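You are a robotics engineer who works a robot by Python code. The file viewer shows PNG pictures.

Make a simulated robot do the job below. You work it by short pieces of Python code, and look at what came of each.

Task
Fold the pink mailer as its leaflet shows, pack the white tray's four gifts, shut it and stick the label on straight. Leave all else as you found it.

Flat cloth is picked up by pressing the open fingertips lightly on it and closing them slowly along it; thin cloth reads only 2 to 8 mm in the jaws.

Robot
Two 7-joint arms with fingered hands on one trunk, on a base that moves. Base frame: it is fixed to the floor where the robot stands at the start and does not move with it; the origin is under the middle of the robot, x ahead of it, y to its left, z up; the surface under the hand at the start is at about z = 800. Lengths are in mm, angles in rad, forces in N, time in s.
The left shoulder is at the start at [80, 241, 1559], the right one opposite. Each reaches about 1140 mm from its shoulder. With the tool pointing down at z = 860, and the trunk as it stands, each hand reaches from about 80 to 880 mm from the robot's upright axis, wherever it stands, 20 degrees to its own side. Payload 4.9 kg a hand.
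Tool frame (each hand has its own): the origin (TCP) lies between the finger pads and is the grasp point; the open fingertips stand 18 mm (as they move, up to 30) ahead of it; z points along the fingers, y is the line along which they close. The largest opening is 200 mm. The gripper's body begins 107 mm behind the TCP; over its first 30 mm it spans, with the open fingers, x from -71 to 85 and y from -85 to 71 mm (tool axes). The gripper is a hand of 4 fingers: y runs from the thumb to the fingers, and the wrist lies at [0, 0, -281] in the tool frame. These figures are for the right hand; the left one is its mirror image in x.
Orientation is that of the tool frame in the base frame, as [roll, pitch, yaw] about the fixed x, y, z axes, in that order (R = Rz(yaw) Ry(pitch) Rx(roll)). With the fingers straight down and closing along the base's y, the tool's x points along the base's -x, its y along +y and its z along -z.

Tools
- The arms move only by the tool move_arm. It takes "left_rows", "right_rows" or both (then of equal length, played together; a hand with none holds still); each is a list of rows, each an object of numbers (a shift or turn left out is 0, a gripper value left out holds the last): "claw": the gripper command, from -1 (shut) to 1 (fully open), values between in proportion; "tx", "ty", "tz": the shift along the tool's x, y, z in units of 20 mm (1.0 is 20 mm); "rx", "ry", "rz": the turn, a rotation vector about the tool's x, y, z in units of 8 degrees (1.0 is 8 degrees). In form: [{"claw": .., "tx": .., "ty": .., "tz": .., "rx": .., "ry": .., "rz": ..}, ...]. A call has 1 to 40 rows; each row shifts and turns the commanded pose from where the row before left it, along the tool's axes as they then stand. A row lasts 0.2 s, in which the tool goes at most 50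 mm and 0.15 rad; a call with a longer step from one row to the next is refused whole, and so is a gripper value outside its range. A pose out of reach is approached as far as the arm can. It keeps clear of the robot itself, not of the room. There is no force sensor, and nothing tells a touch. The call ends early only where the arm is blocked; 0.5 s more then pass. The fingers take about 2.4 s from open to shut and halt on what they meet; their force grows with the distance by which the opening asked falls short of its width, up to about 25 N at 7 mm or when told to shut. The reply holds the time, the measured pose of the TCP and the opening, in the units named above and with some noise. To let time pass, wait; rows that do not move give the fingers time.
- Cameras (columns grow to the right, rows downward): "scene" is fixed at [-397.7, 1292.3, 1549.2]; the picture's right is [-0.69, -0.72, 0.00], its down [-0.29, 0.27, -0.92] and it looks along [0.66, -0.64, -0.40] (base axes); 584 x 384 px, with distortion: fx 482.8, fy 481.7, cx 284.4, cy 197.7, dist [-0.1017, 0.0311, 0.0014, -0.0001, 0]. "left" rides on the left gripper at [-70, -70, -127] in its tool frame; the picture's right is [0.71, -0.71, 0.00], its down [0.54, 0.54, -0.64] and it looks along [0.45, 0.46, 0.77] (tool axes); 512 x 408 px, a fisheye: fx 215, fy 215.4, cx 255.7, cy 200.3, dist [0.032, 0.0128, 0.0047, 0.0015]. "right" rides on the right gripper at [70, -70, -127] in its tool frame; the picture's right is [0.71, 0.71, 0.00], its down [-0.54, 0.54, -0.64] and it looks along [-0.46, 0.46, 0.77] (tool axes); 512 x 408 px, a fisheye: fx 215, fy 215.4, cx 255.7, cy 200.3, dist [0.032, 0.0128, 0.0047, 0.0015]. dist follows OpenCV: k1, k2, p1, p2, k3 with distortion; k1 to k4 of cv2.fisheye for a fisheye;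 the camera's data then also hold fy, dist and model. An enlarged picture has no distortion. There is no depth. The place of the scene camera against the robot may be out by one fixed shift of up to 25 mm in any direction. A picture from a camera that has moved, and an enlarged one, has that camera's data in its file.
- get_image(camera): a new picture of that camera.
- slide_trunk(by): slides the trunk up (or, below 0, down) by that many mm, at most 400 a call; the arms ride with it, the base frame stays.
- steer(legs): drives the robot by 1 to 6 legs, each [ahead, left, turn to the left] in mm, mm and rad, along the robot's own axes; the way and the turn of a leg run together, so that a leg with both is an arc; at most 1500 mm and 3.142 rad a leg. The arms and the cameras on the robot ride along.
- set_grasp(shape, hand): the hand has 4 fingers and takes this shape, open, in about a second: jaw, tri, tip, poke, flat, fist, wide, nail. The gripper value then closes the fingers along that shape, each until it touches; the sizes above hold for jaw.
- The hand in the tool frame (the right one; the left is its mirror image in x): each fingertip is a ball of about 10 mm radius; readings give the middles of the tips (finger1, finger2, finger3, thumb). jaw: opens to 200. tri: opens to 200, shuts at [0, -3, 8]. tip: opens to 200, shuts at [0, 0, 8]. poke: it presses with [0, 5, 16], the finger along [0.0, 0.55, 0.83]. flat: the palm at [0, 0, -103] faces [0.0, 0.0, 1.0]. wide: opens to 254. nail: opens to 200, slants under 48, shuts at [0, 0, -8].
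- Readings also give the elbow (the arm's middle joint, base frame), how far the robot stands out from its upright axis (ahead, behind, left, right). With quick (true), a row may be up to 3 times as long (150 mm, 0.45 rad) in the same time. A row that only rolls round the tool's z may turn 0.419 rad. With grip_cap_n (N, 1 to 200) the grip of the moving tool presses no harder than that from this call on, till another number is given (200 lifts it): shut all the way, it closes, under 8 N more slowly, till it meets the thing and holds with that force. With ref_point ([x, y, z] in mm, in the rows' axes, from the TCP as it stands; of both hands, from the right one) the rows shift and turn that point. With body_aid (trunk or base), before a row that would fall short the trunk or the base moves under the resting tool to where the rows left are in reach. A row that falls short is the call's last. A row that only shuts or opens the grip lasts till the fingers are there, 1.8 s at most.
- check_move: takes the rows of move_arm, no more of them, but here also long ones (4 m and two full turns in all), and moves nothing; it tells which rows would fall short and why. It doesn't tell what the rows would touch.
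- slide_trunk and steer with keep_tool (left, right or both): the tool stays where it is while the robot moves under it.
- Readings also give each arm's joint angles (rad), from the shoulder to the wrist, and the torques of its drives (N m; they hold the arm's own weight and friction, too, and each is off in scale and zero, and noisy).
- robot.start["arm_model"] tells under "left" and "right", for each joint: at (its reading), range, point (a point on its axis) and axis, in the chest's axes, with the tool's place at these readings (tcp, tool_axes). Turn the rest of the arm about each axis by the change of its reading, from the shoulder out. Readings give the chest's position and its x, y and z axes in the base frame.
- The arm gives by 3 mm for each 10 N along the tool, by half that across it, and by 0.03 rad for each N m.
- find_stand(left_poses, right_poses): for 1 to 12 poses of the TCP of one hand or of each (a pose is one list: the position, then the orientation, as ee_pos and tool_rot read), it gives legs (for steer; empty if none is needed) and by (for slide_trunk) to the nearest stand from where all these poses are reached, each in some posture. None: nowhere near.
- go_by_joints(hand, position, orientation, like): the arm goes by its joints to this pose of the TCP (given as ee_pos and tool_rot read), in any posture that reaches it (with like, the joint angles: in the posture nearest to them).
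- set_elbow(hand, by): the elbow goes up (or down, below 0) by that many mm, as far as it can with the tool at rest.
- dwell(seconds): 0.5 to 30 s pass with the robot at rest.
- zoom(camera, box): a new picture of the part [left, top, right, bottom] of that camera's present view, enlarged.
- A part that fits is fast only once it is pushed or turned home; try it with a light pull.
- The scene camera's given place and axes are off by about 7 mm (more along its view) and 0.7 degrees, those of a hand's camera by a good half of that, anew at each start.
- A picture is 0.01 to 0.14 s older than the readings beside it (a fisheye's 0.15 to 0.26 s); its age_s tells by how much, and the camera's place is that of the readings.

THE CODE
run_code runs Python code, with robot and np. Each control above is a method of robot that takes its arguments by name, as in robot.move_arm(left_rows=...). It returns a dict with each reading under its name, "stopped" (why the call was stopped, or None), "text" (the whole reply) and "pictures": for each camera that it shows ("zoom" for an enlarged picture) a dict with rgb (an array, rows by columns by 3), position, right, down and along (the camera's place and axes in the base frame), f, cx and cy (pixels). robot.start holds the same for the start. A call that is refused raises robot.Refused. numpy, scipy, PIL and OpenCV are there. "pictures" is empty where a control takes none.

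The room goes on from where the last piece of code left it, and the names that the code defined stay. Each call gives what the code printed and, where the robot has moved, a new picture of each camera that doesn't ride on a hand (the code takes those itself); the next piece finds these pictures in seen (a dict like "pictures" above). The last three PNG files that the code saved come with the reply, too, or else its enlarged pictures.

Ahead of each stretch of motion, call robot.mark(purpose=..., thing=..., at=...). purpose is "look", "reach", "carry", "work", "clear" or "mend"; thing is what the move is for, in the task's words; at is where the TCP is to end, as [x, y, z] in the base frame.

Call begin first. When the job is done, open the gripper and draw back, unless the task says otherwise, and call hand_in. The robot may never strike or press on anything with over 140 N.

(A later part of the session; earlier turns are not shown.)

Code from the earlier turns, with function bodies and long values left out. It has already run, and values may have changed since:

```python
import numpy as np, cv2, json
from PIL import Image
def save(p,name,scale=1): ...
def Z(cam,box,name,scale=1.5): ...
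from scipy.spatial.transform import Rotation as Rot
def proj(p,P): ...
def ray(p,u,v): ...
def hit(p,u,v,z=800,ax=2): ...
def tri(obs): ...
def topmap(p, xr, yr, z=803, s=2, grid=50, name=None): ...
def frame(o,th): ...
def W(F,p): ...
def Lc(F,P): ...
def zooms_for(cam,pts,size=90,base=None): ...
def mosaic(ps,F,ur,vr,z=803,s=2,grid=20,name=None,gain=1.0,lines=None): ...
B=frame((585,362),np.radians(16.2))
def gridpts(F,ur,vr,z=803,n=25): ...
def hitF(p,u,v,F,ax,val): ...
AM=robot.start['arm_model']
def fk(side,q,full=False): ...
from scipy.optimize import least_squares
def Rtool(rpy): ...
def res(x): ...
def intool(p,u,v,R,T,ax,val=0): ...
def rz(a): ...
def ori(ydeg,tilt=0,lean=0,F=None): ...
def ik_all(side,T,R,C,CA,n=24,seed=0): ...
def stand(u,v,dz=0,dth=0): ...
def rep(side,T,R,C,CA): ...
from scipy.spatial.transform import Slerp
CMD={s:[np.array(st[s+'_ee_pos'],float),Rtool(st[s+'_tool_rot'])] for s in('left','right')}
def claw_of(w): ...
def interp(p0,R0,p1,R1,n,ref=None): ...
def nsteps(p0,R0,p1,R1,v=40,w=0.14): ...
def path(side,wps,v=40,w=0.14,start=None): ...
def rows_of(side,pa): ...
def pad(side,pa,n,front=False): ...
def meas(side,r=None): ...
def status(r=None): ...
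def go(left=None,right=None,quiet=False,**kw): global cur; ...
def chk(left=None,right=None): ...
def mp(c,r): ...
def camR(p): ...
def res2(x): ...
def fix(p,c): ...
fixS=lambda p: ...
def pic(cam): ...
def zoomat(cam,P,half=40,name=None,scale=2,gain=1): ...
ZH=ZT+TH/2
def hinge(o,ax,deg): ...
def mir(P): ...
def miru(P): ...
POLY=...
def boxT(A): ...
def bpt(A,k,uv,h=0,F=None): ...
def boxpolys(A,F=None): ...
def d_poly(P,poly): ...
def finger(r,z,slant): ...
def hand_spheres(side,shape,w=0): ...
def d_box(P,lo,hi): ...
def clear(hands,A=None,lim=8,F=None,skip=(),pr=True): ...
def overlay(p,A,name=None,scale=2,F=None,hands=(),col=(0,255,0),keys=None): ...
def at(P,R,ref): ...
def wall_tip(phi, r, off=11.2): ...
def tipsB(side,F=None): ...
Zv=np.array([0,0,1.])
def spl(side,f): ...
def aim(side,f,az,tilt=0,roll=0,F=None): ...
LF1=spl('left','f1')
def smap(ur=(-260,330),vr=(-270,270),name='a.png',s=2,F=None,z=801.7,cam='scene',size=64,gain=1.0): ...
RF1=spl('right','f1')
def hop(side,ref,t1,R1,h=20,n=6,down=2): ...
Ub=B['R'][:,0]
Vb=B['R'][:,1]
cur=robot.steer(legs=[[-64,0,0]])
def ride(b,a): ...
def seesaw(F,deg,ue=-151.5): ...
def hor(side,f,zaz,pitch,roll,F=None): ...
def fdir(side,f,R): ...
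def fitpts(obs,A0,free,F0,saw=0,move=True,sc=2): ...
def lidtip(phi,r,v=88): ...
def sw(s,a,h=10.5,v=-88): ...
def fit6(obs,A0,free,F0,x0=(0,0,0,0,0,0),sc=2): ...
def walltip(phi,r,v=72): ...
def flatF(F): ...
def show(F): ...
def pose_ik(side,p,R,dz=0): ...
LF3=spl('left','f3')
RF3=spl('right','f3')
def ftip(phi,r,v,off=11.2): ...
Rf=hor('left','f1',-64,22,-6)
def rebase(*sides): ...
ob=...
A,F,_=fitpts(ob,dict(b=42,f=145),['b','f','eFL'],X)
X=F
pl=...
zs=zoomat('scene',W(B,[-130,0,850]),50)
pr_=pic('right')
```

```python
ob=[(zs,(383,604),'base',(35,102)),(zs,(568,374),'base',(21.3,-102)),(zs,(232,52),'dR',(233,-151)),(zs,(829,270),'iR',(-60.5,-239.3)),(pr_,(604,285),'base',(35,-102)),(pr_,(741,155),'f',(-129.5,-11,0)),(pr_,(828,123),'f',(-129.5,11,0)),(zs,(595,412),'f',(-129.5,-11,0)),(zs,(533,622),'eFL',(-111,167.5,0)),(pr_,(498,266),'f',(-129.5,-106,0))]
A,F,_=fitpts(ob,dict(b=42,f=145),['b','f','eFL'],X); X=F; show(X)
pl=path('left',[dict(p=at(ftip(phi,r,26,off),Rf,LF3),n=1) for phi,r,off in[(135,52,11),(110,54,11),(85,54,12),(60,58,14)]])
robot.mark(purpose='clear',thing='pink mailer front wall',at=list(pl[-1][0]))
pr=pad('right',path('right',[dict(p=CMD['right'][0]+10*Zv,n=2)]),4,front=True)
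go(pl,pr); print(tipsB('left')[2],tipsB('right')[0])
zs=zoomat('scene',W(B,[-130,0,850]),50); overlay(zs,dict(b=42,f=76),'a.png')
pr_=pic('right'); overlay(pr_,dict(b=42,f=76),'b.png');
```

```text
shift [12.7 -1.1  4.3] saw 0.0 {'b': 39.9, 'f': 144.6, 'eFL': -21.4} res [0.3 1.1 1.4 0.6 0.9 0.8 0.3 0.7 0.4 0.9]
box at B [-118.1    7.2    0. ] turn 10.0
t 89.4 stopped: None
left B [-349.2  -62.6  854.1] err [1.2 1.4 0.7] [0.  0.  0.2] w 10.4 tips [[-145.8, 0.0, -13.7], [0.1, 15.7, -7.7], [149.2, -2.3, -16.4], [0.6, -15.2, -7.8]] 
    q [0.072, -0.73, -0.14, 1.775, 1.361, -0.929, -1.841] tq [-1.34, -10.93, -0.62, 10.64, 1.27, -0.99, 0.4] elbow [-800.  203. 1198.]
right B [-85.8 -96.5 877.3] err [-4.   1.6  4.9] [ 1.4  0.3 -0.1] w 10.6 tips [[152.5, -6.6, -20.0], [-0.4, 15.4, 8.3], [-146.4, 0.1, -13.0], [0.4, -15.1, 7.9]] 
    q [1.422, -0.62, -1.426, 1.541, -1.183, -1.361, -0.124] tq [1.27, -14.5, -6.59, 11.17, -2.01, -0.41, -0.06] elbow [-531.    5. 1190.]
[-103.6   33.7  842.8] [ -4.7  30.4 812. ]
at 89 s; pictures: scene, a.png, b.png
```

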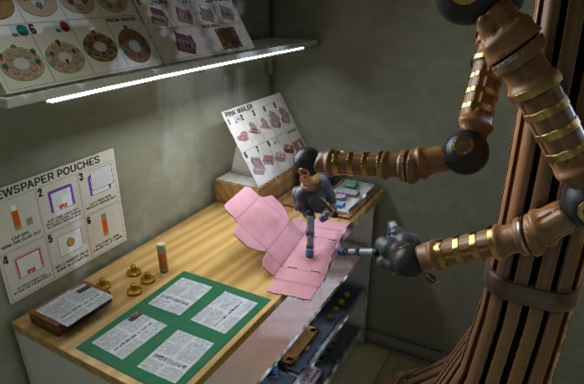

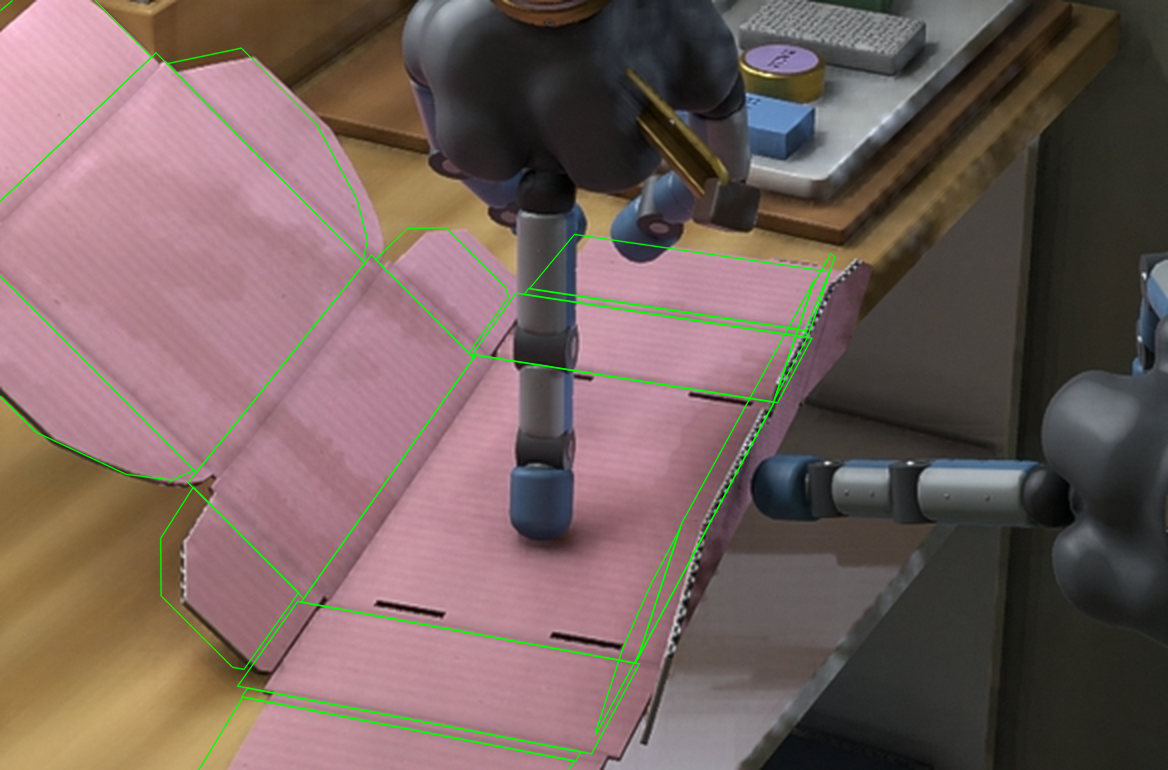

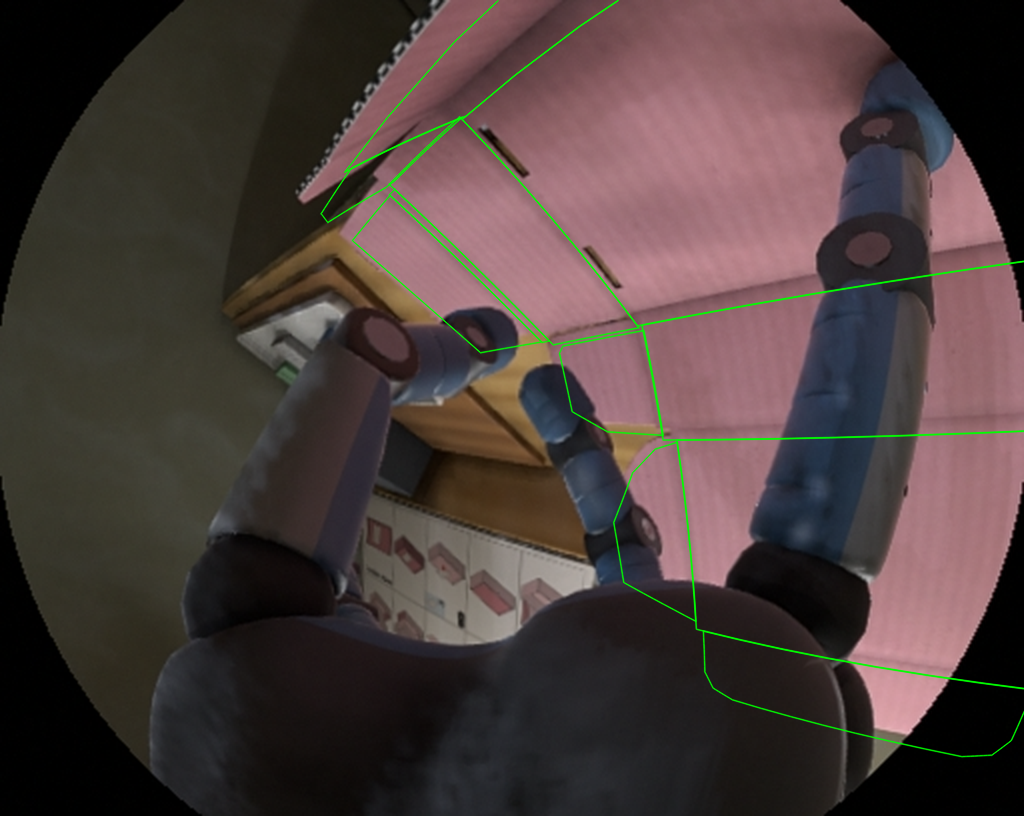

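```python
ob=[(zs,(410,609),'base',(35,102)),(zs,(586,640),'base',(-35,102)),(zs,(720,398),'base',(-35,-102)),(zs,(241,58),'dR',(233,-151)),(zs,(182,601),'eBL',(73.5,167.5,0)),(zs,(645,743),'eFL',(-73.5,167.5,0)),(zs,(858,261),'eFR',(-124.5,-143,0)),(zs,(779,390),'f',(-129.5,-11,0)),(zs,(765,410),'f',(-129.5,11,0)),(pr_,(503,152),'base',(-35,-102)),(pr_,(603,267),'base',(35,-102)),(pr_,(302,201),'eFR',(-111,-167.5,0)),(pr_,(341,233),'iR',(-60.5,-239.3))]
ob[4]=(zs,(182,601),'eBL',(111,167.5,0))
A,F,_=fitpts(ob,dict(b=42,f=78),['b','f','eFL','eFR'],X); X=F; show(X)
overlay(zs,A,'a.png'); overlay(pr_,A,'b.png');
```

```text
shift [-9.4 -2.1  0.3] saw 0.0 {'b': 38.5, 'f': 76.9, 'eFL': -7.5, 'eFR': -6.4} res [0.5 0.3 0.6 3.5 1.1 0.2 1.1 2.7 1.  1.6 1.4 1.3 0.2]
box at B [-127.5    5.2    0. ] turn 10.2
at 89 s; pictures: a.png, b.png
```

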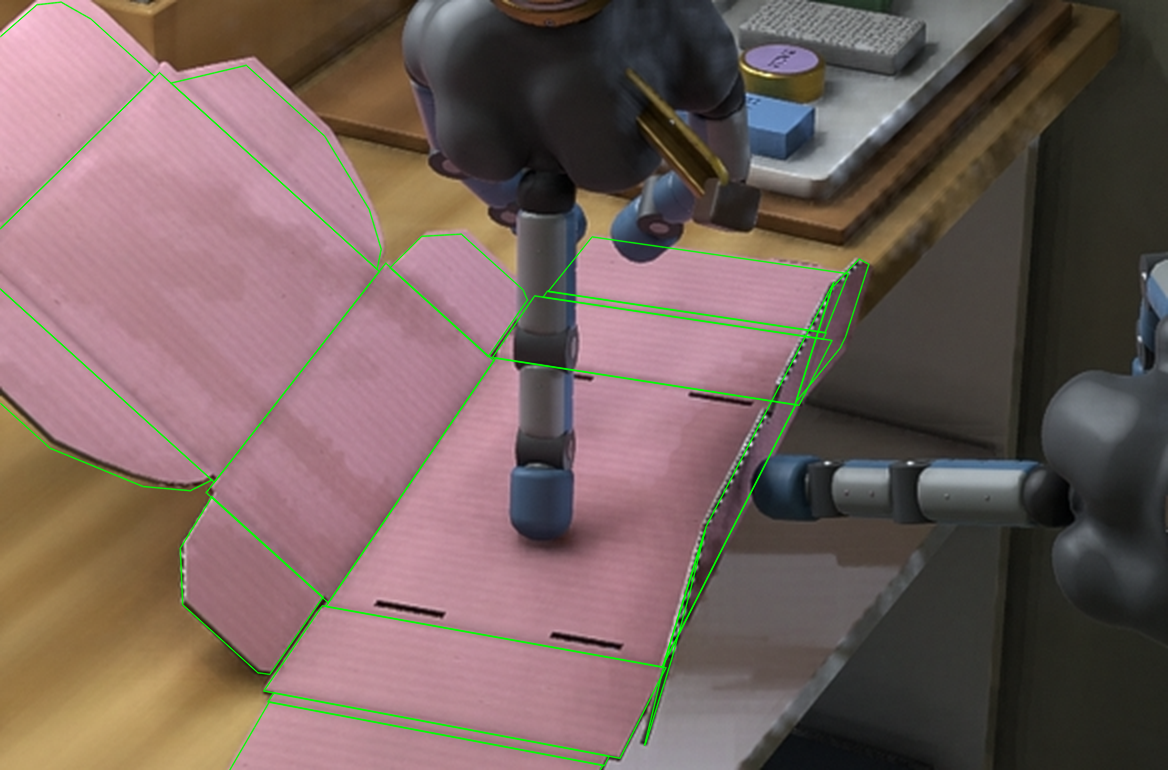

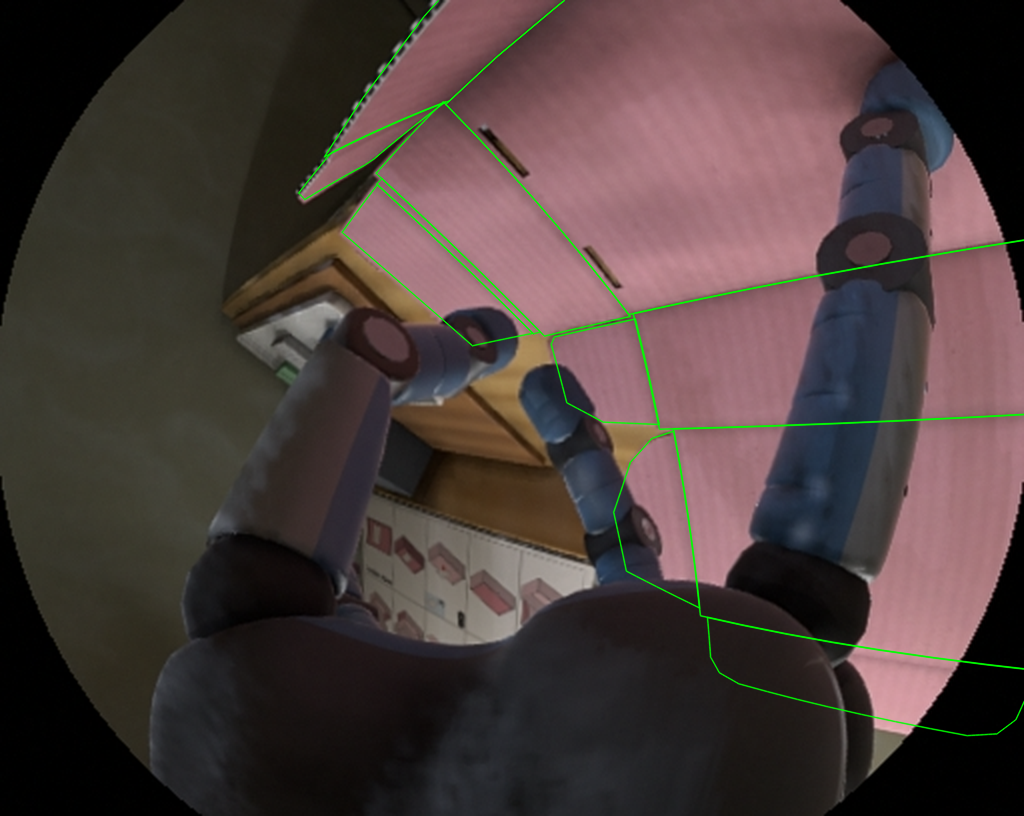

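```python
A.update(b=40)
def btip(phi,r,v,off=11.2,F=None): return bpt(dict(b=phi),'b',(66.5+r,v),-off,F)
Rb=hor('right','f1',70,24,14,F=X); print(fdir('right','f1',Rb))
p0,R0=CMD['right']; t0=p0+R0@RF1
pr=path('right',[dict(p=at(t0+30*Zv,R0,RF1),n=1),dict(p=at(W(X,[10,-150,885]),R0,RF1),v=48),dict(p=at(W(X,[120,-195,875]),Rb,RF1),R=Rb,ref=RF1,w=0.145),dict(p=at(W(X,[160,-150,856]),Rb,RF1),n=2),dict(p=at(btip(40,108,-55,22),Rb,RF1),n=3)])
print(len(pr))
for i,(p,R,g) in enumerate(pr):
    c=clear([('left','nail',10,*CMD['left']),('right','tip',10,p,R)],A,lim=20,pr=False)
    if c: print(i,c)
Rb2=hor('right','f1',70,42,25,F=X)
for fb,r,ff,Rt in[(55,95,85,Rb),(80,75,100,Rb),(106,55,125,Rb2),(142,52,138,Rb2)]:
    print(fb,end=' '); clear([('left','nail',10,at(ftip(ff,45,-40),Rf,LF3),Rf),('right','tip',10,at(btip(fb,r,-50),Rt,RF1),Rt)],dict(A,b=fb,f=ff),lim=15)
chk(None,pr)
```

```text
(np.float64(129.0), np.float64(26.0))
24
0 [(9.4, 'l:f3.tip', 'f'), (19.4, 'r:f1.tip', 'base')]
1 [(9.4, 'l:f3.tip', 'f')]
2 [(9.4, 'l:f3.tip', 'f')]
3 [(9.4, 'l:f3.tip', 'f')]
4 [(9.4, 'l:f3.tip', 'f')]
5 [(9.4, 'l:f3.tip', 'f')]
6 [(9.4, 'l:f3.tip', 'f')]
7 [(9.4, 'l:f3.tip', 'f')]
8 [(9.4, 'l:f3.tip', 'f')]
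9 [(9.4, 'l:f3.tip', 'f')]
10 [(9.4, 'l:f3.tip', 'f')]
11 [(9.4, 'l:f3.tip', 'f')]
12 [(2.9, 'r:f3.tip', 'leaflet'), (9.4, 'l:f3.tip', 'f')]
13 [(-11.3, 'r:f3.dist', 'leaflet'), (9.4, 'l:f3.tip', 'f')]
14 [(-10.1, 'r:f3.mid', 'leaflet'), (9.4, 'l:f3.tip', 'f')]
15 [(-12.6, 'r:f3.mid', 'leaflet'), (9.4, 'l:f3.tip', 'f')]
16 [(-13.5, 'r:f3.prox', 'leaflet'), (9.4, 'l:f3.tip', 'f'), (16.7, 'r:th.tip', 'woodbox')]
17 [(-10.2, 'r:f3.prox', 'leaflet'), (6.2, 'r:th.tip', 'woodbox'), (9.4, 'l:f3.tip', 'f')]
18 [(-11.1, 'r:f3.prox', 'leaflet'), (-2.0, 'r:th.prox', 'woodbox'), (9.4, 'l:f3.tip', 'f')]
19 [(-21.5, 'r:palm', 'leaflet'), (-17.7, 'r:th.prox', 'woodbox'), (9.4, 'l:f3.tip', 'f'), (18.5, 'r:f1.tip', 'dR')]
20 [(-27.9, 'r:th.prox', 'woodbox'), (-23.9, 'r:palm', 'leaflet'), (7.2, 'r:f1.tip', 'dR'), (9.4, 'l:f3.tip', 'f')]
21 [(-25.0, 'r:palm', 'leaflet'), (-23.5, 'r:th.prox', 'woodbox'), (3.5, 'r:f1.mid', 'dR'), (9.4, 'l:f3.tip', 'f'), (16.9, 'r:f1.tip', 'lid')]
22 [(-23.9, 'r:palm', 'leaflet'), (-18.1, 'r:palm', 'woodbox'), (1.4, 'r:f1.prox', 'dR'), (7.6, 'r:f1.dist', 'lid'), (9.4, 'l:f3.tip', 'f')]
23 [(-6.9, 'r:palm', 'woodbox'), (-3.4, 'r:palm', 'leaflet'), (0.9, 'r:f1.prox', 'dR'), (4.8, 'r:f1.mid', 'lid'), (9.4, 'l:f3.tip', 'f')]
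55 [(-0.4, 'l:f3.tip', 'f'), (-0.3, 'r:f1.tip', 'lid'), (3.2, 'r:f1.mid', 'dR')]
80 [(-0.4, 'l:f3.tip', 'f'), (-0.4, 'r:f1.tip', 'lid'), (4.7, 'r:f1.tip', 'b')]
106 [(-0.4, 'l:f3.tip', 'f'), (-0.4, 'r:f1.tip', 'b'), (2.3, 'r:f1.tip', 'lid')]
142 [(-0.4, 'r:f1.tip', 'b'), (-0.3, 'l:f3.tip', 'f'), (4.2, 'r:f1.tip', 'lid')]
right hand would fall short: row 20, 21 (row 20: the arm is stretched; short by 30.0 mm and 0.0 rad; the last pose is in reach with the trunk moved by -150.0 mm; with body_aid the robot looks for a place from which the rows are in reach)
right fingertips at the last pose, as now bent (base frame): [[624.0, 342.0, 851.0], [759.0, 408.0, 892.0], [905.0, 414.0, 919.0], [768.0, 397.0, 865.0]]
at 89 s; pictures: scene
```

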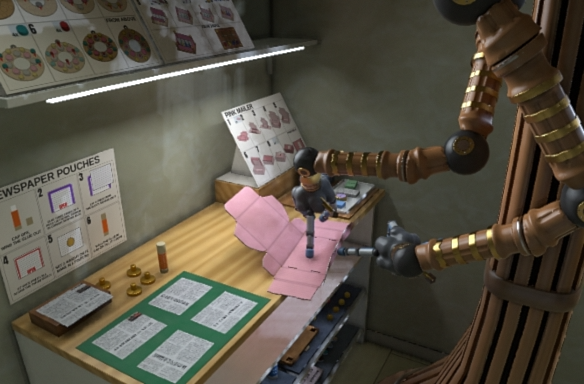

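```python
def scan(pl,pr,A,lim=20,ign=(),ls=('nail',10),rs=('tip',10),F=None):
    n=max(len(pl or []),len(pr or [])); pl=pad('left',pl or [],n); pr=pad('right',pr or [],n); worst={}
    for i,(a,b_) in enumerate(zip(pl,pr)):
        for d,x,y in clear([('left',*ls,a[0],a[1]),('right',*rs,b_[0],b_[1])],A,lim=lim,pr=False,F=F):
            if x in ign: continue
            k=(x.split('.')[0],y.split('.')[0])
            if k not in worst or d<worst[k][0]: worst[k]=(d,i,x)
    print(n,'rows',sorted((v[0],'row%d'%v[1],v[2],k[1]) for k,v in worst.items()))
Rk4=hor('left','f1',-68,22,14,F=X); print(fdir('left','f1',Rk4))
Rm=hor('left','f1',-54,22,15)
pl=path('left',[dict(p=at(W(B,[-300,150,870]),Rf,LF3),v=48),dict(p=at(W(B,[-150,205,890]),Rm,LF1),R=Rm,v=48),dict(p=at(W(B,[-15,200,872]),Rm,LF1),v=48),dict(p=at(W(X,[152,150,852]),Rm,LF1),n=2),dict(p=at(btip(40,104,50,19),Rk4,LF1),R=Rk4,ref=LF1,n=3)])
PT=np.array([0,0,8.])
Rs2=hor('right','f1',12,20,0,F=X)
pr=path('right',[dict(p=at(t0+40*Zv,R0,RF1),n=1),dict(p=at(W(X,[-10,-10,895]),R0,RF1),n=1),dict(p=at(W(X,[-135,-20,880]),Rs2,PT),R=Rs2,w=0.145),dict(p=at(ftip(77,42,35,16),Rs2,PT),n=3)])
pr=pad('right',pr,len(pl),front=True)
scan(pl,pr,A); chk(pl,pr)
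for fb,r,ff in[(55,95,85),(80,75,100),(106,55,125),(142,52,138)]:
    Rt=Rk4 if fb<100 else hor('left','f1',-68,40,25,F=X)
    print(fb,end=' '); clear([('left','nail',10,at(btip(fb,r,45),Rt,LF1),Rt),('right','tip',10,at(ftip(ff,42,35,14),Rs2,PT),Rs2)],dict(A,b=fb,f=ff,eFL=-15,eFR=-15),lim=15)
```

```text
(np.float64(-106.0), np.float64(25.0))
22 rows [(-10.6, 'row0', 'r:f1.tip', 'base'), (-8.9, 'row21', 'r:f3.tip', 'eFR'), (-8.3, 'row0', 'r:f1.tip', 'table'), (-5.6, 'row21', 'r:f3.tip', 'f'), (-3.6, 'row21', 'l:f1.prox', 'dL'), (1.3, 'row21', 'l:f1.mid', 'lid'), (9.5, 'row20', 'r:f2.tip', 'f'), (10.1, 'row21', 'l:f2.prox', 't'), (17.4, 'row18', 'l:f3.dist', 'glue'), (19.1, 'row0', 'l:f3.tip', 'f')]
right hand would fall short: row 15, 16, 17, 18, 19, 20, 21, 22 (row 15: joint 3 at its end (1 is at the shoulder); short by 6.0 mm and 0.035 rad; the last pose is in reach with the trunk moved by -50.0 mm; with body_aid the robot looks for a place from which the rows are in reach)
left fingertips at the last pose, as now bent (base frame): [[581.0, 448.0, 852.0], [690.0, 535.0, 897.0], [788.0, 643.0, 918.0], [687.0, 548.0, 870.0]]
right fingertips at the last pose, as now bent (base frame): [[243.0, 420.0, 846.0], [364.0, 322.0, 856.0], [437.0, 193.0, 848.0], [356.0, 316.0, 828.0]]
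55 [(-10.9, 'r:f3.tip', 'eFR'), (-6.1, 'r:f3.tip', 'f'), (-0.4, 'l:palm', 'dL'), (-0.3, 'l:f1.tip', 'lid')]
80 [(-9.0, 'r:f3.tip', 'eFR'), (-5.2, 'r:f3.tip', 'f'), (-0.4, 'l:f1.tip', 'lid'), (4.7, 'l:f1.tip', 'b')]
106 [(-4.5, 'r:f3.tip', 'eFR'), (-1.6, 'r:f3.tip', 'f'), (-0.4, 'l:f1.tip', 'b'), (2.3, 'l:f1.tip', 'lid')]
142 [(-4.3, 'r:th.tip', 'f'), (-2.4, 'r:f2.prox', 'lid'), (-1.7, 'r:f3.tip', 'eFR'), (-0.4, 'l:f1.tip', 'b'), (-0.3, 'r:f2.prox', 't'), (4.2, 'l:f1.tip', 'lid'), (13.3, 'r:th.tip', 'base'), (14.3, 'r:f3.tip', 'dR')]
at 89 s; pictures: scene
```

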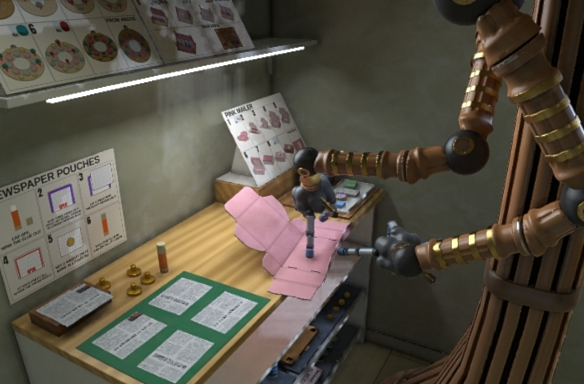

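```python
Rs2=hor('right','f1',58,22,-6,F=X); print(fdir('right','f3',Rs2))
for fb,r,ff in[(55,95,85),(80,75,100),(106,55,125),(142,52,138)]:
    Rt=Rk4 if fb<100 else hor('left','f1',-68,40,25,F=X)
    print(fb,end=' '); clear([('left','nail',10,at(btip(fb,r,55),Rt,LF1),Rt),('right','tip',10,at(ftip(ff,42,45),Rs2,RF3),Rs2)],dict(A,b=fb,f=ff,eFL=-15,eFR=-15),lim=15)
pA=at(t0+85*Zv-25*Ub,R0,RF1); pB=at(W(X,[-150,35,905]),Rs2,RF3)
def ikq(side,p,R,q0,ey=-270,dz=0):
    C=np.array(cur['chest position'])+[0,0,dz]; CA=np.array(cur['chest axes']).T
    lo,hi=np.array(AM[side]['range']).T; Tc=CA.T@(p-C); Rc=CA.T@R
    def f(q):
        t,r,pts,_=fk(side,q,True); return np.r_[(t-Tc)/10,10*Rot.from_matrix(r@Rc.T).as_rotvec(),0.002*(pts[3][1]-ey),0.01*(q-q0)]
    s=least_squares(f,np.clip(q0,lo+.01,hi-.01),bounds=(lo,hi)); return s.x,float(np.linalg.norm(s.fun[:6]))
def fkw(side,q):
    C=np.array(cur['chest position']); CA=np.array(cur['chest axes']).T; t,r,pts,_=fk(side,q,True); return CA@t+C,CA@r,pts@CA.T+C
qA,e=ikq('right',pA,R0,np.array(cur['right_joint angles']),ey=15); print(qA.round(2),e)
qB,e=ikq('right',pB,Rs2,np.array([0.1,-0.6,-0.1,1.8,-1.3,-1.0,1.8])); print(qB.round(2),e,Lc(B,fkw('right',qB)[2][3]).round())
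for t in np.linspace(0,1,9):
    p,R,pts=fkw('right',qA+(qB-qA)*t); print(Lc(B,p).round(),'elbow',Lc(B,pts[3]).round(),clear([('right','tip',10,p,R)],A,lim=45,pr=False)[:2])
```

```text
(np.float64(21.0), np.float64(20.0))
55 [(-0.4, 'r:f3.tip', 'f'), (-0.3, 'l:f1.tip', 'lid'), (2.0, 'l:f1.mid', 'dL')]
80 [(-0.4, 'l:f1.tip', 'lid'), (-0.4, 'r:f3.tip', 'f'), (4.7, 'l:f1.tip', 'b'), (12.7, 'l:f1.mid', 'dL')]
106 [(-0.4, 'l:f1.tip', 'b'), (-0.3, 'r:f3.tip', 'f'), (2.3, 'l:f1.tip', 'lid')]
142 [(-0.4, 'l:f1.tip', 'b'), (-0.3, 'r:f3.tip', 'f'), (4.2, 'l:f1.tip', 'lid')]
[ 1.32 -0.62 -1.46  1.74 -1.2  -1.52 -0.21] 2.2477287500971877e-06
[-0.11 -0.84 -0.2   1.96 -1.86  0.79  1.43] 2.3220170010537127e-05 [-842. -280. 1230.]
[-107.  -98.  957.] elbow [-559.    5. 1194.] []
[-91. -88. 954.] elbow [-608.    1. 1197.] []
[-84. -68. 957.] elbow [-657.  -13. 1200.] []
[-89. -37. 963.] elbow [-704.  -37. 1204.] []
[-111.    3.  968.] elbow [-747.  -70. 1208.] []
[-155.   47.  967.] elbow [-785. -113. 1212.] []
[-222.   82.  957.] elbow [-814. -163. 1217.] []
[-309.   98.  939.] elbow [-833. -219. 1223.] []
[-409.   82.  915.] elbow [-842. -280. 1230.] []
at 89 s; pictures: none, as the robot has not moved
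```

```python
Rhalf=Slerp([0,1],Rot.from_matrix([R0,Rs2]))(0.5).as_matrix()
wr=W(B,[-225,-150,1150]); pM=wr+Rhalf@np.array([0,0,281.]); print(Lc(B,pM).round(),np.degrees(Rot.from_matrix(R0@Rs2.T).magnitude()))
pr=path('right',[dict(p=at(t0+45*Zv,R0,RF1),n=2),dict(p=pM,R=Rhalf,w=0.145)])
Rk4=hor('left','f1',-70,22,14,F=X)
pl=path('left',[dict(p=at(W(B,[-300,150,870]),Rf,LF3),v=48),dict(p=at(W(B,[-150,205,890]),Rm,LF1),R=Rm,v=48),dict(p=at(W(B,[-25,205,876]),Rm,LF1),v=48)])
scan(pl,pr,A,lim=25); chk(pl,pr)
```

```text
[-92. -91. 909.] 99.57998156239638
17 rows [(11.9, 'row0', 'r:f1.tip', 'base'), (14.2, 'row0', 'r:f1.tip', 'table'), (19.1, 'row0', 'l:f3.tip', 'f'), (23.9, 'row16', 'l:f1.tip', 'dL')]
every row is in reach
left fingertips at the last pose, as now bent (base frame): [[504.0, 553.0, 876.0], [608.0, 646.0, 923.0], [699.0, 759.0, 946.0], [604.0, 659.0, 896.0]]
right fingertips at the last pose, as now bent (base frame): [[389.0, 329.0, 909.0], [529.0, 260.0, 913.0], [628.0, 153.0, 938.0], [515.0, 239.0, 897.0]]
at 89 s; pictures: scene
```

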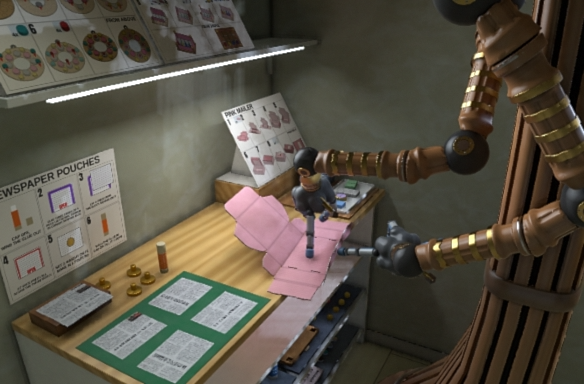

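```python
robot.mark(purpose='reach',thing='pink mailer back wall',at=list(pl[-1][0]))
go(pl,pr)
cur=robot.set_elbow(hand='right',by=-110); status()
zs=zoomat('scene',W(B,[-100,0,860]),55); overlay(zs,A,'a.png')
pr_=pic('right'); overlay(pr_,A,'b.png');
```

```text
t 95.0 stopped: None
left B [105.7 268.  905.5] err [ 3.   1.3 -0.7] [ 0.1  0.2 -0.2] w 10.4 tips [[-145.8, 0.0, -13.7], [0.1, 15.7, -7.7], [145.8, 0.3, -13.6], [0.6, -15.2, -7.8]] 
    q [-0.03, 0.29, 0.717, 1.136, 0.998, -1.491, -2.028] tq [-1.34, 20.58, -0.4, 11.58, 1.88, -0.56, 0.44] elbow [-373.  250. 1139.]
right B [-95.  -91.9 911.8] err [-2.6 -1.1  2.4] [0.6 0.4 0.5] w 10.6 tips [[143.2, -0.3, -12.2], [-0.4, 15.4, 8.3], [-146.4, 0.1, -13.0], [0.4, -15.1, 7.9]] 
    q [1.272, -0.768, -0.85, 2.049, -0.072, -1.215, -1.299] tq [0.89, -11.87, -7.31, 13.2, 0.21, 0.35, 0.21] elbow [-590.   35. 1222.]
t 95.4 stopped: None
left B [105.4 268.  905.5] err [ 2.7  1.3 -0.7] [ 0.1  0.2 -0.2] w 10.4 tips [[-145.8, 0.0, -13.7], [0.1, 15.7, -7.7], [145.8, 0.3, -13.6], [0.6, -15.2, -7.8]] 
    q [-0.028, 0.29, 0.717, 1.136, 0.998, -1.489, -2.028] tq [-0.4, 20.62, -0.51, 11.24, 1.86, -0.6, 0.43] elbow [-373.  250. 1139.]
right B [-95.1 -91.8 911.9] err [-2.6 -1.   2.5] [0.6 0.4 0.5] w 10.6 tips [[143.2, -0.3, -12.2], [-0.4, 15.4, 8.3], [-146.4, 0.1, -13.0], [0.4, -15.1, 7.9]] 
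    q [1.272, -0.768, -0.852, 2.049, -0.072, -1.215, -1.297] tq [0.68, -12.15, -7.1, 12.8, 0.16, 0.33, 0.17] elbow [-590.   35. 1222.]
at 95 s; pictures: scene, a.png, b.png
```

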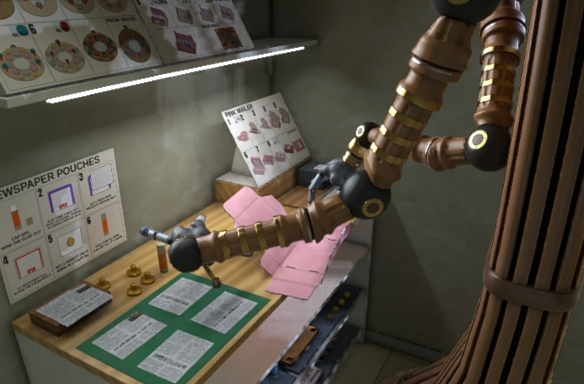

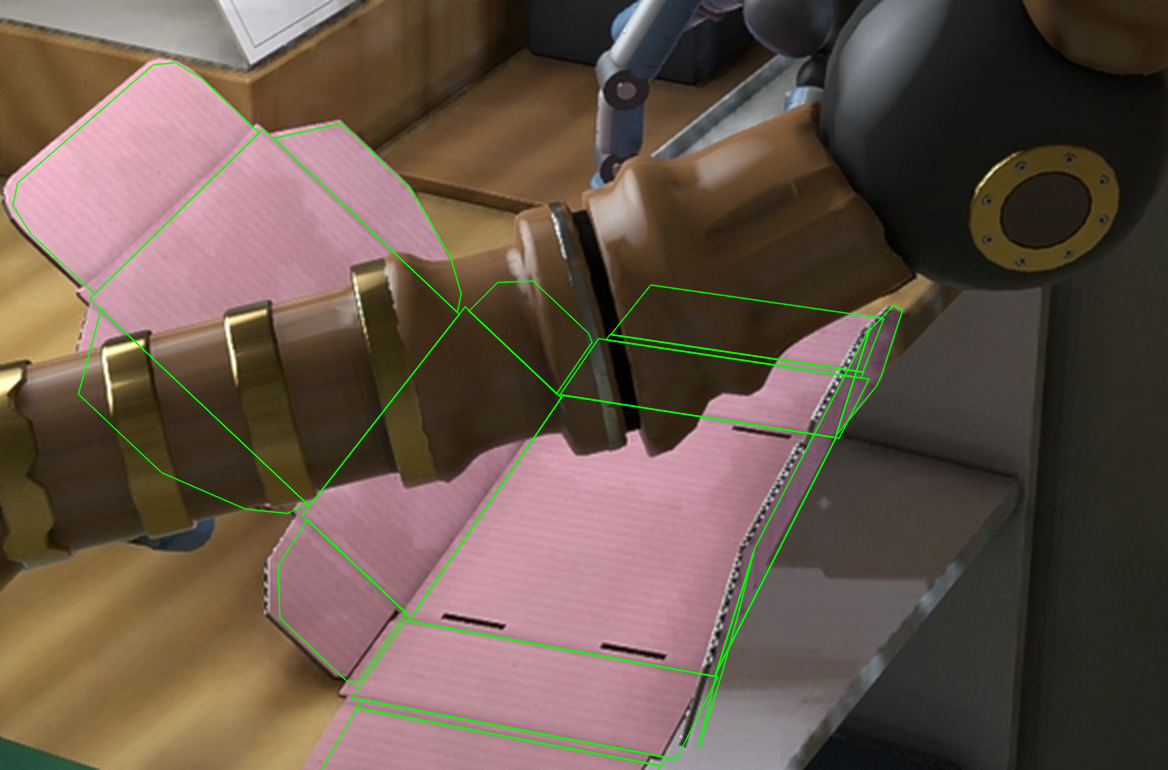

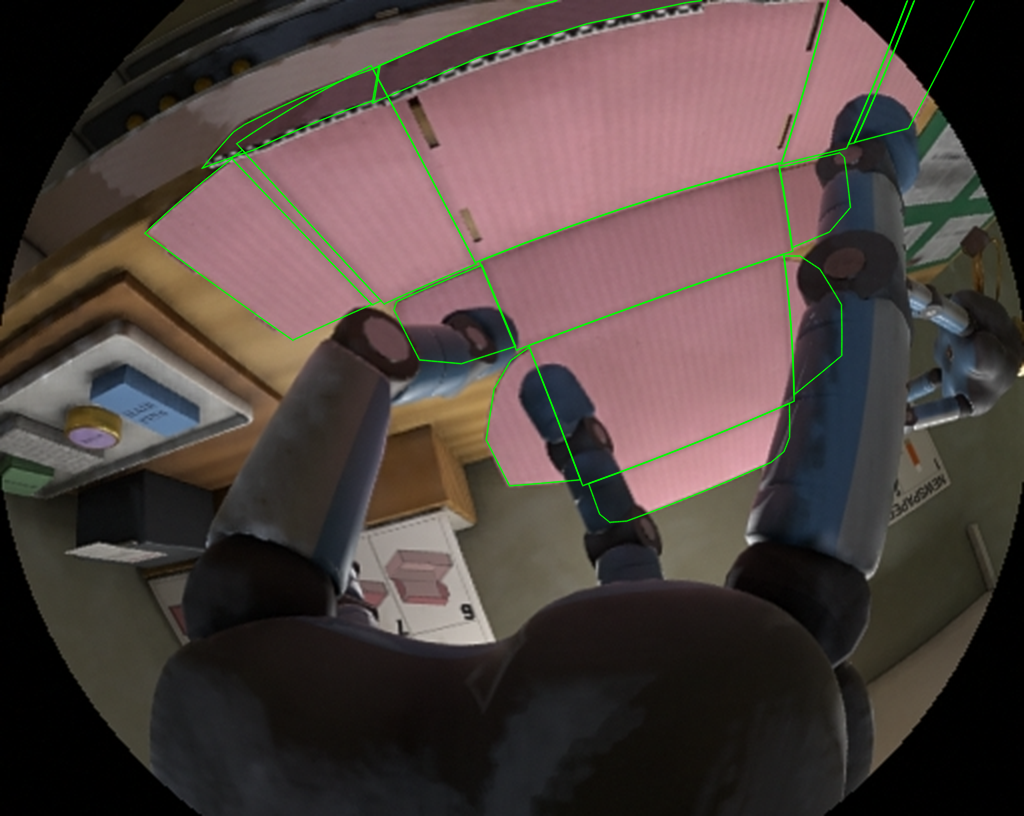

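```python
print(cur['text'][:300])
def selfmotion(side,p,R,q0,ys):
    q=q0.copy(); out=[]
    for y in ys:
        q,e=ikq(side,p,R,q,ey=y); out.append((Lc(B,fkw(side,q)[2][3]).round(),q.round(2),round(e,2)))
    return out
C=np.array(cur['chest position']); CA=np.array(cur['chest axes']).T
def circle(p,R):
    wr=Lc(B,p+R@np.array([0,0,-281.])); sh=Lc(B,fkw('right',np.array(cur['right_joint angles']))[2][1]); d=wr-sh; D=np.linalg.norm(d); e=d/D
    L1,L2=447.,416.; x=(L1**2-L2**2+D*D)/(2*D); r=np.sqrt(L1**2-x*x); dn=np.array([0,0,-1.]); dn-=e*(dn@e); dn/=np.linalg.norm(dn); lf=np.cross(dn,e); lf*=np.sign(lf[1])
    return sh.round(),[(sh+e*x+r*(np.cos(a)*dn+np.sin(a)*lf)).round() for a in np.radians([60,45,30,15,0,-15])]
for d in[(0,0,0),(60,0,0),(90,-30,10),(60,-120,0),(120,0,10)]:
    print(d,circle(CMD['right'][0]+B['R']@np.array(d,float),CMD['right'][1]))
```

```text
time: 95.4
left_ee_pos: [611.4, 648.8, 905.5]
left_tool_rot: [1.971, -0.24, 0.807]
left_grip_width: 10.4
left_shape: nail
left_fingertips: [[-145.8, 0.0, -13.7], [0.1, 15.7, -7.7], [145.8, 0.3, -13.6], [0.6, -15.2, -7.8]]
left_joint angles: [-0.028, 0.29, 0.717, 1.136, 0.998, -1.489, -2.028]
left_jo
(0, 0, 0) (array([-535., -252., 1559.]), [array([-585.,   43., 1228.]), array([-621.,  -26., 1183.]), array([-639., -106., 1149.]), array([-638., -193., 1128.]), array([-619., -280., 1121.]), array([-583., -361., 1128.])])
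(60, 0, 0) (array([-535., -252., 1559.]), [array([-525.,   45., 1225.]), array([-559.,  -19., 1179.]), array([-577.,  -94., 1143.]), array([-579., -177., 1121.]), array([-564., -261., 1113.]), array([-534., -340., 1121.])])
(90, -30, 10) (array([-535., -252., 1559.]), [array([-480.,   42., 1227.]), array([-517.,  -17., 1180.]), array([-541.,  -89., 1143.]), array([-549., -170., 1120.]), array([-542., -254., 1112.]), array([-519., -335., 1120.])])
(60, -120, 0) (array([-535., -252., 1559.]), [array([-443.,   30., 1225.]), array([-496.,  -20., 1179.]), array([-538.,  -87., 1144.]), array([-567., -165., 1122.]), array([-579., -250., 1114.]), array([-575., -336., 1122.])])
(120, 0, 10) (array([-535., -252., 1559.]), [array([-468.,   41., 1229.]), array([-499.,  -17., 1181.]), array([-516.,  -88., 1144.]), array([-519., -166., 1121.]), array([-507., -246., 1113.]), array([-481., -323., 1121.])])
at 95 s; pictures: none, as the robot has not moved
```

```python
pr=path('right',[dict(p=CMD['right'][0]+B['R']@np.array([45,-100,5.]),n=3)])
scan(None,pr,A,lim=30)
robot.mark(purpose='mend',thing='right elbow posture',at=list(pr[-1][0]))
go(None,pr,quiet=True)
cur=robot.set_elbow(hand='right',by=-130); status()
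```

```text
3 rows [(23.9, 'row0', 'l:f1.tip', 'dL')]
t 100.3 stopped: None
left B [105.5 268.1 906.8] err [2.8 1.4 0.6] [0.1 0.1 0. ] w 10.4 tips [[-145.8, 0.0, -13.7], [0.1, 15.7, -7.7], [145.8, 0.3, -13.6], [0.6, -15.2, -7.8]] 
    q [-0.028, 0.29, 0.717, 1.138, 0.998, -1.492, -2.026] tq [-1.37, 20.36, -0.69, 11.58, 1.81, -0.48, 0.37] elbow [-374.  249. 1137.]
right B [ -49.1 -192.7  915.2] err [-1.7 -2.   0.8] [0.5 0.3 0.4] w 10.6 tips [[143.2, -0.3, -12.2], [-0.4, 15.4, 8.3], [-146.4, 0.1, -13.0], [0.4, -15.1, 7.9]] 
    q [0.131, -0.23, -0.099, 2.002, 0.229, -1.29, -0.7] tq [1.09, 9.1, 0.28, 15.96, -0.08, 0.68, 0.2] elbow [-594. -238. 1114.]
at 100 s; pictures: scene
```

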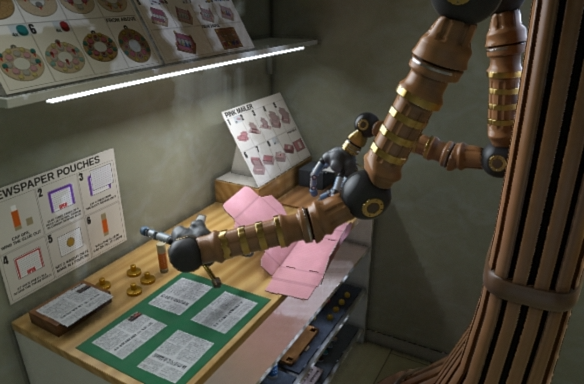

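```python
def pinkness(rgb):
    f=cv2.GaussianBlur(rgb.astype(np.float32),(0,0),0.7); r,g,b=f[...,0],f[...,1],f[...,2]
    return (np.minimum((r-g)/(r+8)/0.10,((b-g)/(r+8)+0.085)/0.07))  # >1 pink
def is_crease(k,a,b):
    for k2,P in POLY.items():
        if k2==k: continue
        P=np.array(P,float)
        for i in range(len(P)):
            c,d=P[i],P[(i+1)%len(P)]; e=d-c; m=(a+b)/2; t=(m-c)@e/(e@e)
            if 0<=t<=1 and np.linalg.norm(m-c-t*e)<0.9 and abs(np.cross(np.r_[e,0],np.r_[b-a,0])[2])<0.02*np.linalg.norm(e)*np.linalg.norm(b-a): return True
    return False
EDGE=[]
for k,P in POLY.items():
    P=np.array(P,float)
    for i in range(len(P)):
        a,b=P[i],P[(i+1)%len(P)]; Ln=np.linalg.norm(b-a); n=max(1,int(Ln/9))
        for t in (np.arange(n)+.5)/n:
            m=a+(b-a)*t
            if k=='f' and abs(m[1])<14 and m[0]<-120: continue
            EDGE.append((k,m,(b-a)/Ln))
EK=np.array([e[0] for e in EDGE]); EP=np.array([[*e[1],ZH,1] for e in EDGE]); ED=np.array([[*e[2],0,0] for e in EDGE])
def edgepts(A,F):
    T=boxT(A); M=np.array([T[k] for k in EK]); return W(F,np.einsum('nij,nj->ni',M,EP)[:,:3]),np.einsum('nij,nj->ni',M,ED)[:,:3]@F['R'].T
def modelmask(p,A,F):
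    m=np.zeros(p['rgb'].shape[:2],np.uint8)
    for k,poly in boxpolys(A,F).items():
        pts=np.concatenate([np.linspace(poly[i],poly[(i+1)%len(poly)],10) for i in range(len(poly))]); uv=proj(p,pts)
        if np.isfinite(uv).all() and np.abs(uv).max()<5e3: cv2.fillPoly(m,[(uv*16).astype(np.int32)],1,cv2.LINE_8,4)
    return m
def robotmask(p):
    m=np.zeros(p['rgb'].shape[:2],np.uint8)
    for s in('left','right'):
        T,R=meas(s); S,N=hand_spheres(s,cur[s+'_shape'],cur[s+'_grip_width']); P=S[:,:3]@R.T+T; r=S[:,3]+4
        el=np.array(cur[s+'_elbow']); wr=T+R@np.array([0,0,-281.]); sh=fkw(s,np.array(cur[s+'_joint angles']))[2][1]
        P=np.r_[P,np.linspace(wr,el,12),np.linspace(el,sh,10)]; r=np.r_[r,np.linspace(42,68,12),np.full(10,68)]
        uv=proj(p,P); D=np.linalg.norm(P-p['position'],axis=1)
        for q,rr,d in zip(uv,r,D):
            if np.isfinite(q).all() and np.abs(q).max()<5e3 and d>rr*1.3: cv2.circle(m,(int(q[0]),int(q[1])),int(1.05*np.arcsin(rr/d)*p['f']),1,-1)
    if p.get('model')=='fisheye':
        yy,xx=np.mgrid[:m.shape[0],:m.shape[1]]; m[np.hypot(xx-p['cx'],yy-p['cy'])>248]=1
    return m
def autofit(ps,A0,free,F0,rng=(14,8,4,3),pr=True,move=True):
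    def mk(x):
        A=dict(A0); A.update({k:x[3+i] for i,k in enumerate(free)}); return A,frame(F0['o']+B['R']@np.array([x[0],x[1],0]),F0['th']+np.radians(x[2]))
    x=np.r_[0,0,0,[A0.get(k,0.) for k in free]]; x0=x.copy(); PK=[pinkness(p['rgb']) for p in ps]; RM=[robotmask(p) for p in ps]
    for mm in rng:
        A,F=mk(x); P,D=edgepts(A,F); data=[]
        for p,pk,rm in zip(ps,PK,RM):
            mk_=modelmask(p,A,F); uv=proj(p,P); t=proj(p,P+D)-uv; t/=np.linalg.norm(t,axis=1)[:,None]+1e-9; n=np.c_[t[:,1],-t[:,0]]; H_,W_=pk.shape
            pxmm=p['f']/np.linalg.norm(P-p['position'],axis=1); idx=[];tg=[];nn=[];wt=[]
            for i in range(len(P)):
                if not np.isfinite(uv[i]).all(): continue
                Lp=max(3,mm*pxmm[i]); s=np.arange(-Lp-2,Lp+2.1,0.5); q=uv[i]+s[:,None]*n[i]
                if q.min()<1 or q[:,0].max()>W_-2 or q[:,1].max()>H_-2: continue
                qi=np.round(q).astype(int); mv=mk_[qi[:,1],qi[:,0]]; a_,b_=mv[(s<-1.6)&(s>-3.6)].mean(),mv[(s>1.6)&(s<3.6)].mean()
                if abs(a_-b_)<0.9: continue
                sg=1 if a_>b_ else -1
                v=cv2.remap(pk,q[None,:,0].astype(np.float32),q[None,:,1].astype(np.float32),cv2.INTER_LINEAR)[0]>1
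                if sg<0: v=v[::-1]; ss=s[::-1]; qq=qi[::-1]
                else: ss=s; qq=qi
                c=[j for j in range(3,len(v)-4) if v[j-3:j+1].all() and not v[j+1:j+5].any() and not rm[qq[j+2,1],qq[j+2,0]]]
                if not c: continue
                j=min(c,key=lambda j:abs(ss[j])); idx.append(i); tg.append(uv[i]+n[i]*(ss[j]+ss[j+1])/2); nn.append(n[i]); wt.append(1/pxmm[i])
            if idx: data.append((p,np.array(idx),np.array(tg),np.array(nn),np.array(wt)))
        def f(y):
            P,_=edgepts(*mk(y)); return np.concatenate([((proj(p,P[i])-tg)*nn).sum(1)*w for p,i,tg,nn,w in data]+[(y[:3]-x0[:3])*(0.05 if move else 20),(y[3:]-x0[3:])*0.05])
        s=least_squares(f,x,loss='cauchy',f_scale=max(1.0,mm/4)); x=s.x
    A,F=mk(x); cnt={k:int(sum((EK[d[1]]==k).sum() for d in data)) for k in free}
    if pr: print('B',Lc(B,F['o'])[:2].round(1),'turn',np.degrees(F['th']-B['th']).round(1),{k:(round(float(A[k]),1),cnt[k]) for k in free},'n',len(s.fun),'med',np.median(np.abs(s.fun)).round(2))
    return A,F
def views(c=None,half=55):
    c=W(X,[20,0,860]) if c is None else c
    return [zoomat('scene',c,half),pic('left'),pic('right')]
def sheet(ps,A,name='a.png',F=None,keys=None):
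    ims=[overlay(p,A,None,scale=(1.7 if i==0 else 1.25),F=F,keys=keys) for i,p in enumerate(ps)]
    top=ims[0]; Wd=max(top.shape[1],sum(i.shape[1] for i in ims[1:])); rows=[np.pad(top,((0,0),(0,Wd-top.shape[1]),(0,0)))]
    if len(ims)>1:
        h=max(i.shape[0] for i in ims[1:]); r=np.hstack([np.pad(i,((0,h-i.shape[0]),(0,0),(0,0))) for i in ims[1:]]); rows.append(np.pad(r,((0,0),(0,Wd-r.shape[1]),(0,0))))
    Image.fromarray(np.vstack(rows)).save(name)
ps=views(); A,X=autofit(ps,A,['b','lid','f','eFL','eFR'],X); sheet(ps,A)
```

```text
B [-125.3    4.9] turn 9.4 {'b': (40.0, 3), 'lid': (0.5, 2), 'f': (66.7, 32), 'eFL': (-0.9, 19), 'eFR': (-7.8, 8)} n 241 med 0.99
at 100 s; pictures: a.png
```

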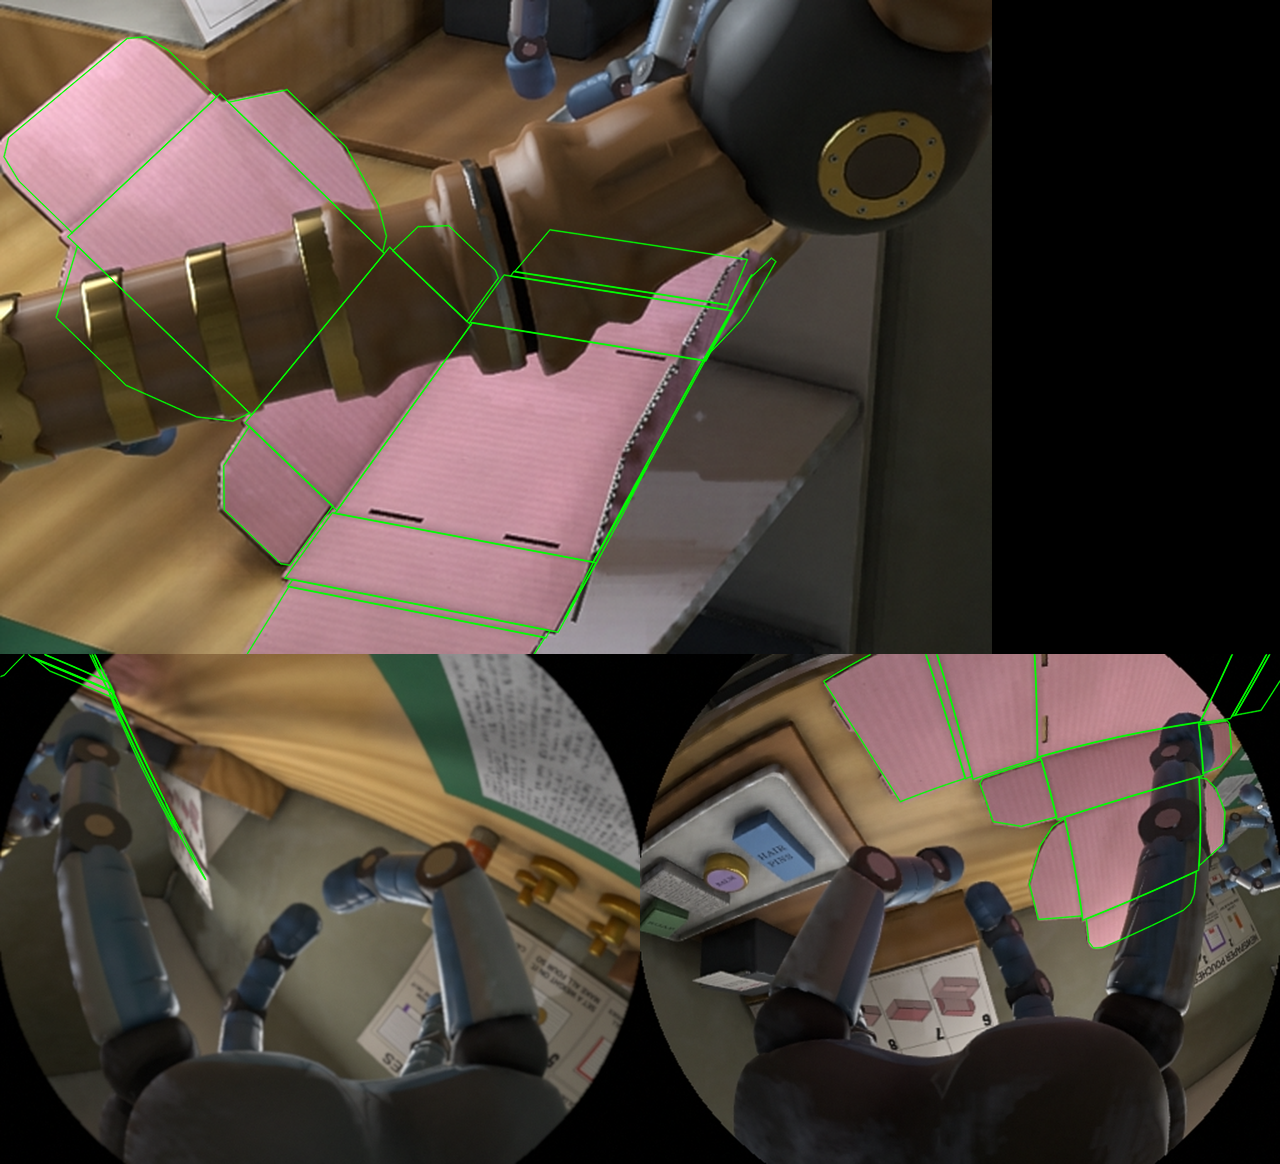

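```python
import inspect
print(A)
show(X)
print(status())
names=['W','Lc','frame','pic','zoomat','overlay','views','sheet','bpt','ftip','btip','clear','scan','hor','aim','ori','at','path','hop','pad','chk','go','meas','tipsB','rebase','fitpts']
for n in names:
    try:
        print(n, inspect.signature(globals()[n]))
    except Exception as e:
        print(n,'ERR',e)
```

```text
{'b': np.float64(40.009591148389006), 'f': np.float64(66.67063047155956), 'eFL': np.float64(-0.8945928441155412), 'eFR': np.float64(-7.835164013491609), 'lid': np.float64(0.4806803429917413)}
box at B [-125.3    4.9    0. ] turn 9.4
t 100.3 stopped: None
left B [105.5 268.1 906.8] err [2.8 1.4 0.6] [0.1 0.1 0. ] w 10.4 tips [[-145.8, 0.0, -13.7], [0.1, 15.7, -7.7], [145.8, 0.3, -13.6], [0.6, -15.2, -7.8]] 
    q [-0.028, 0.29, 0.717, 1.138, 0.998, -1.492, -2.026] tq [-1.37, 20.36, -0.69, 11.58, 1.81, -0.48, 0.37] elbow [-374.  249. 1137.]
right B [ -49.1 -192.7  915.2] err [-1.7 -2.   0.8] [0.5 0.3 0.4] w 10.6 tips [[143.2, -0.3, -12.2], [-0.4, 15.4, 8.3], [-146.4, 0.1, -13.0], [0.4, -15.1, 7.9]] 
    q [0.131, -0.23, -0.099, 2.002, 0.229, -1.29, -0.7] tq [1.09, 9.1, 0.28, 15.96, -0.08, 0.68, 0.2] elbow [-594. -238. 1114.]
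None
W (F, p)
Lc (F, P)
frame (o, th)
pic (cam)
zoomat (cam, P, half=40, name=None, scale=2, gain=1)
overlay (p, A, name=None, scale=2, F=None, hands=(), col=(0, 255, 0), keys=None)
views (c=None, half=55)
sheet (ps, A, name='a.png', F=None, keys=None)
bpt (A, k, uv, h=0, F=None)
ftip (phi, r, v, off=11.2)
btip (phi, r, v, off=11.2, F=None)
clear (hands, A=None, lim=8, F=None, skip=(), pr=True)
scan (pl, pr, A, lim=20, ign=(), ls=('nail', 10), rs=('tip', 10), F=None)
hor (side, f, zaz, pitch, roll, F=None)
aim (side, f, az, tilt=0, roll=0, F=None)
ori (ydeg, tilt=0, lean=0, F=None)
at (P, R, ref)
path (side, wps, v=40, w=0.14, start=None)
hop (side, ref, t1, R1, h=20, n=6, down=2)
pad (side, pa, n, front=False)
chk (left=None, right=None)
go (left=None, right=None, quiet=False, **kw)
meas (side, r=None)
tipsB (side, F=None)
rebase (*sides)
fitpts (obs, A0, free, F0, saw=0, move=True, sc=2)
at 100 s; pictures: none, as the robot has not moved
```

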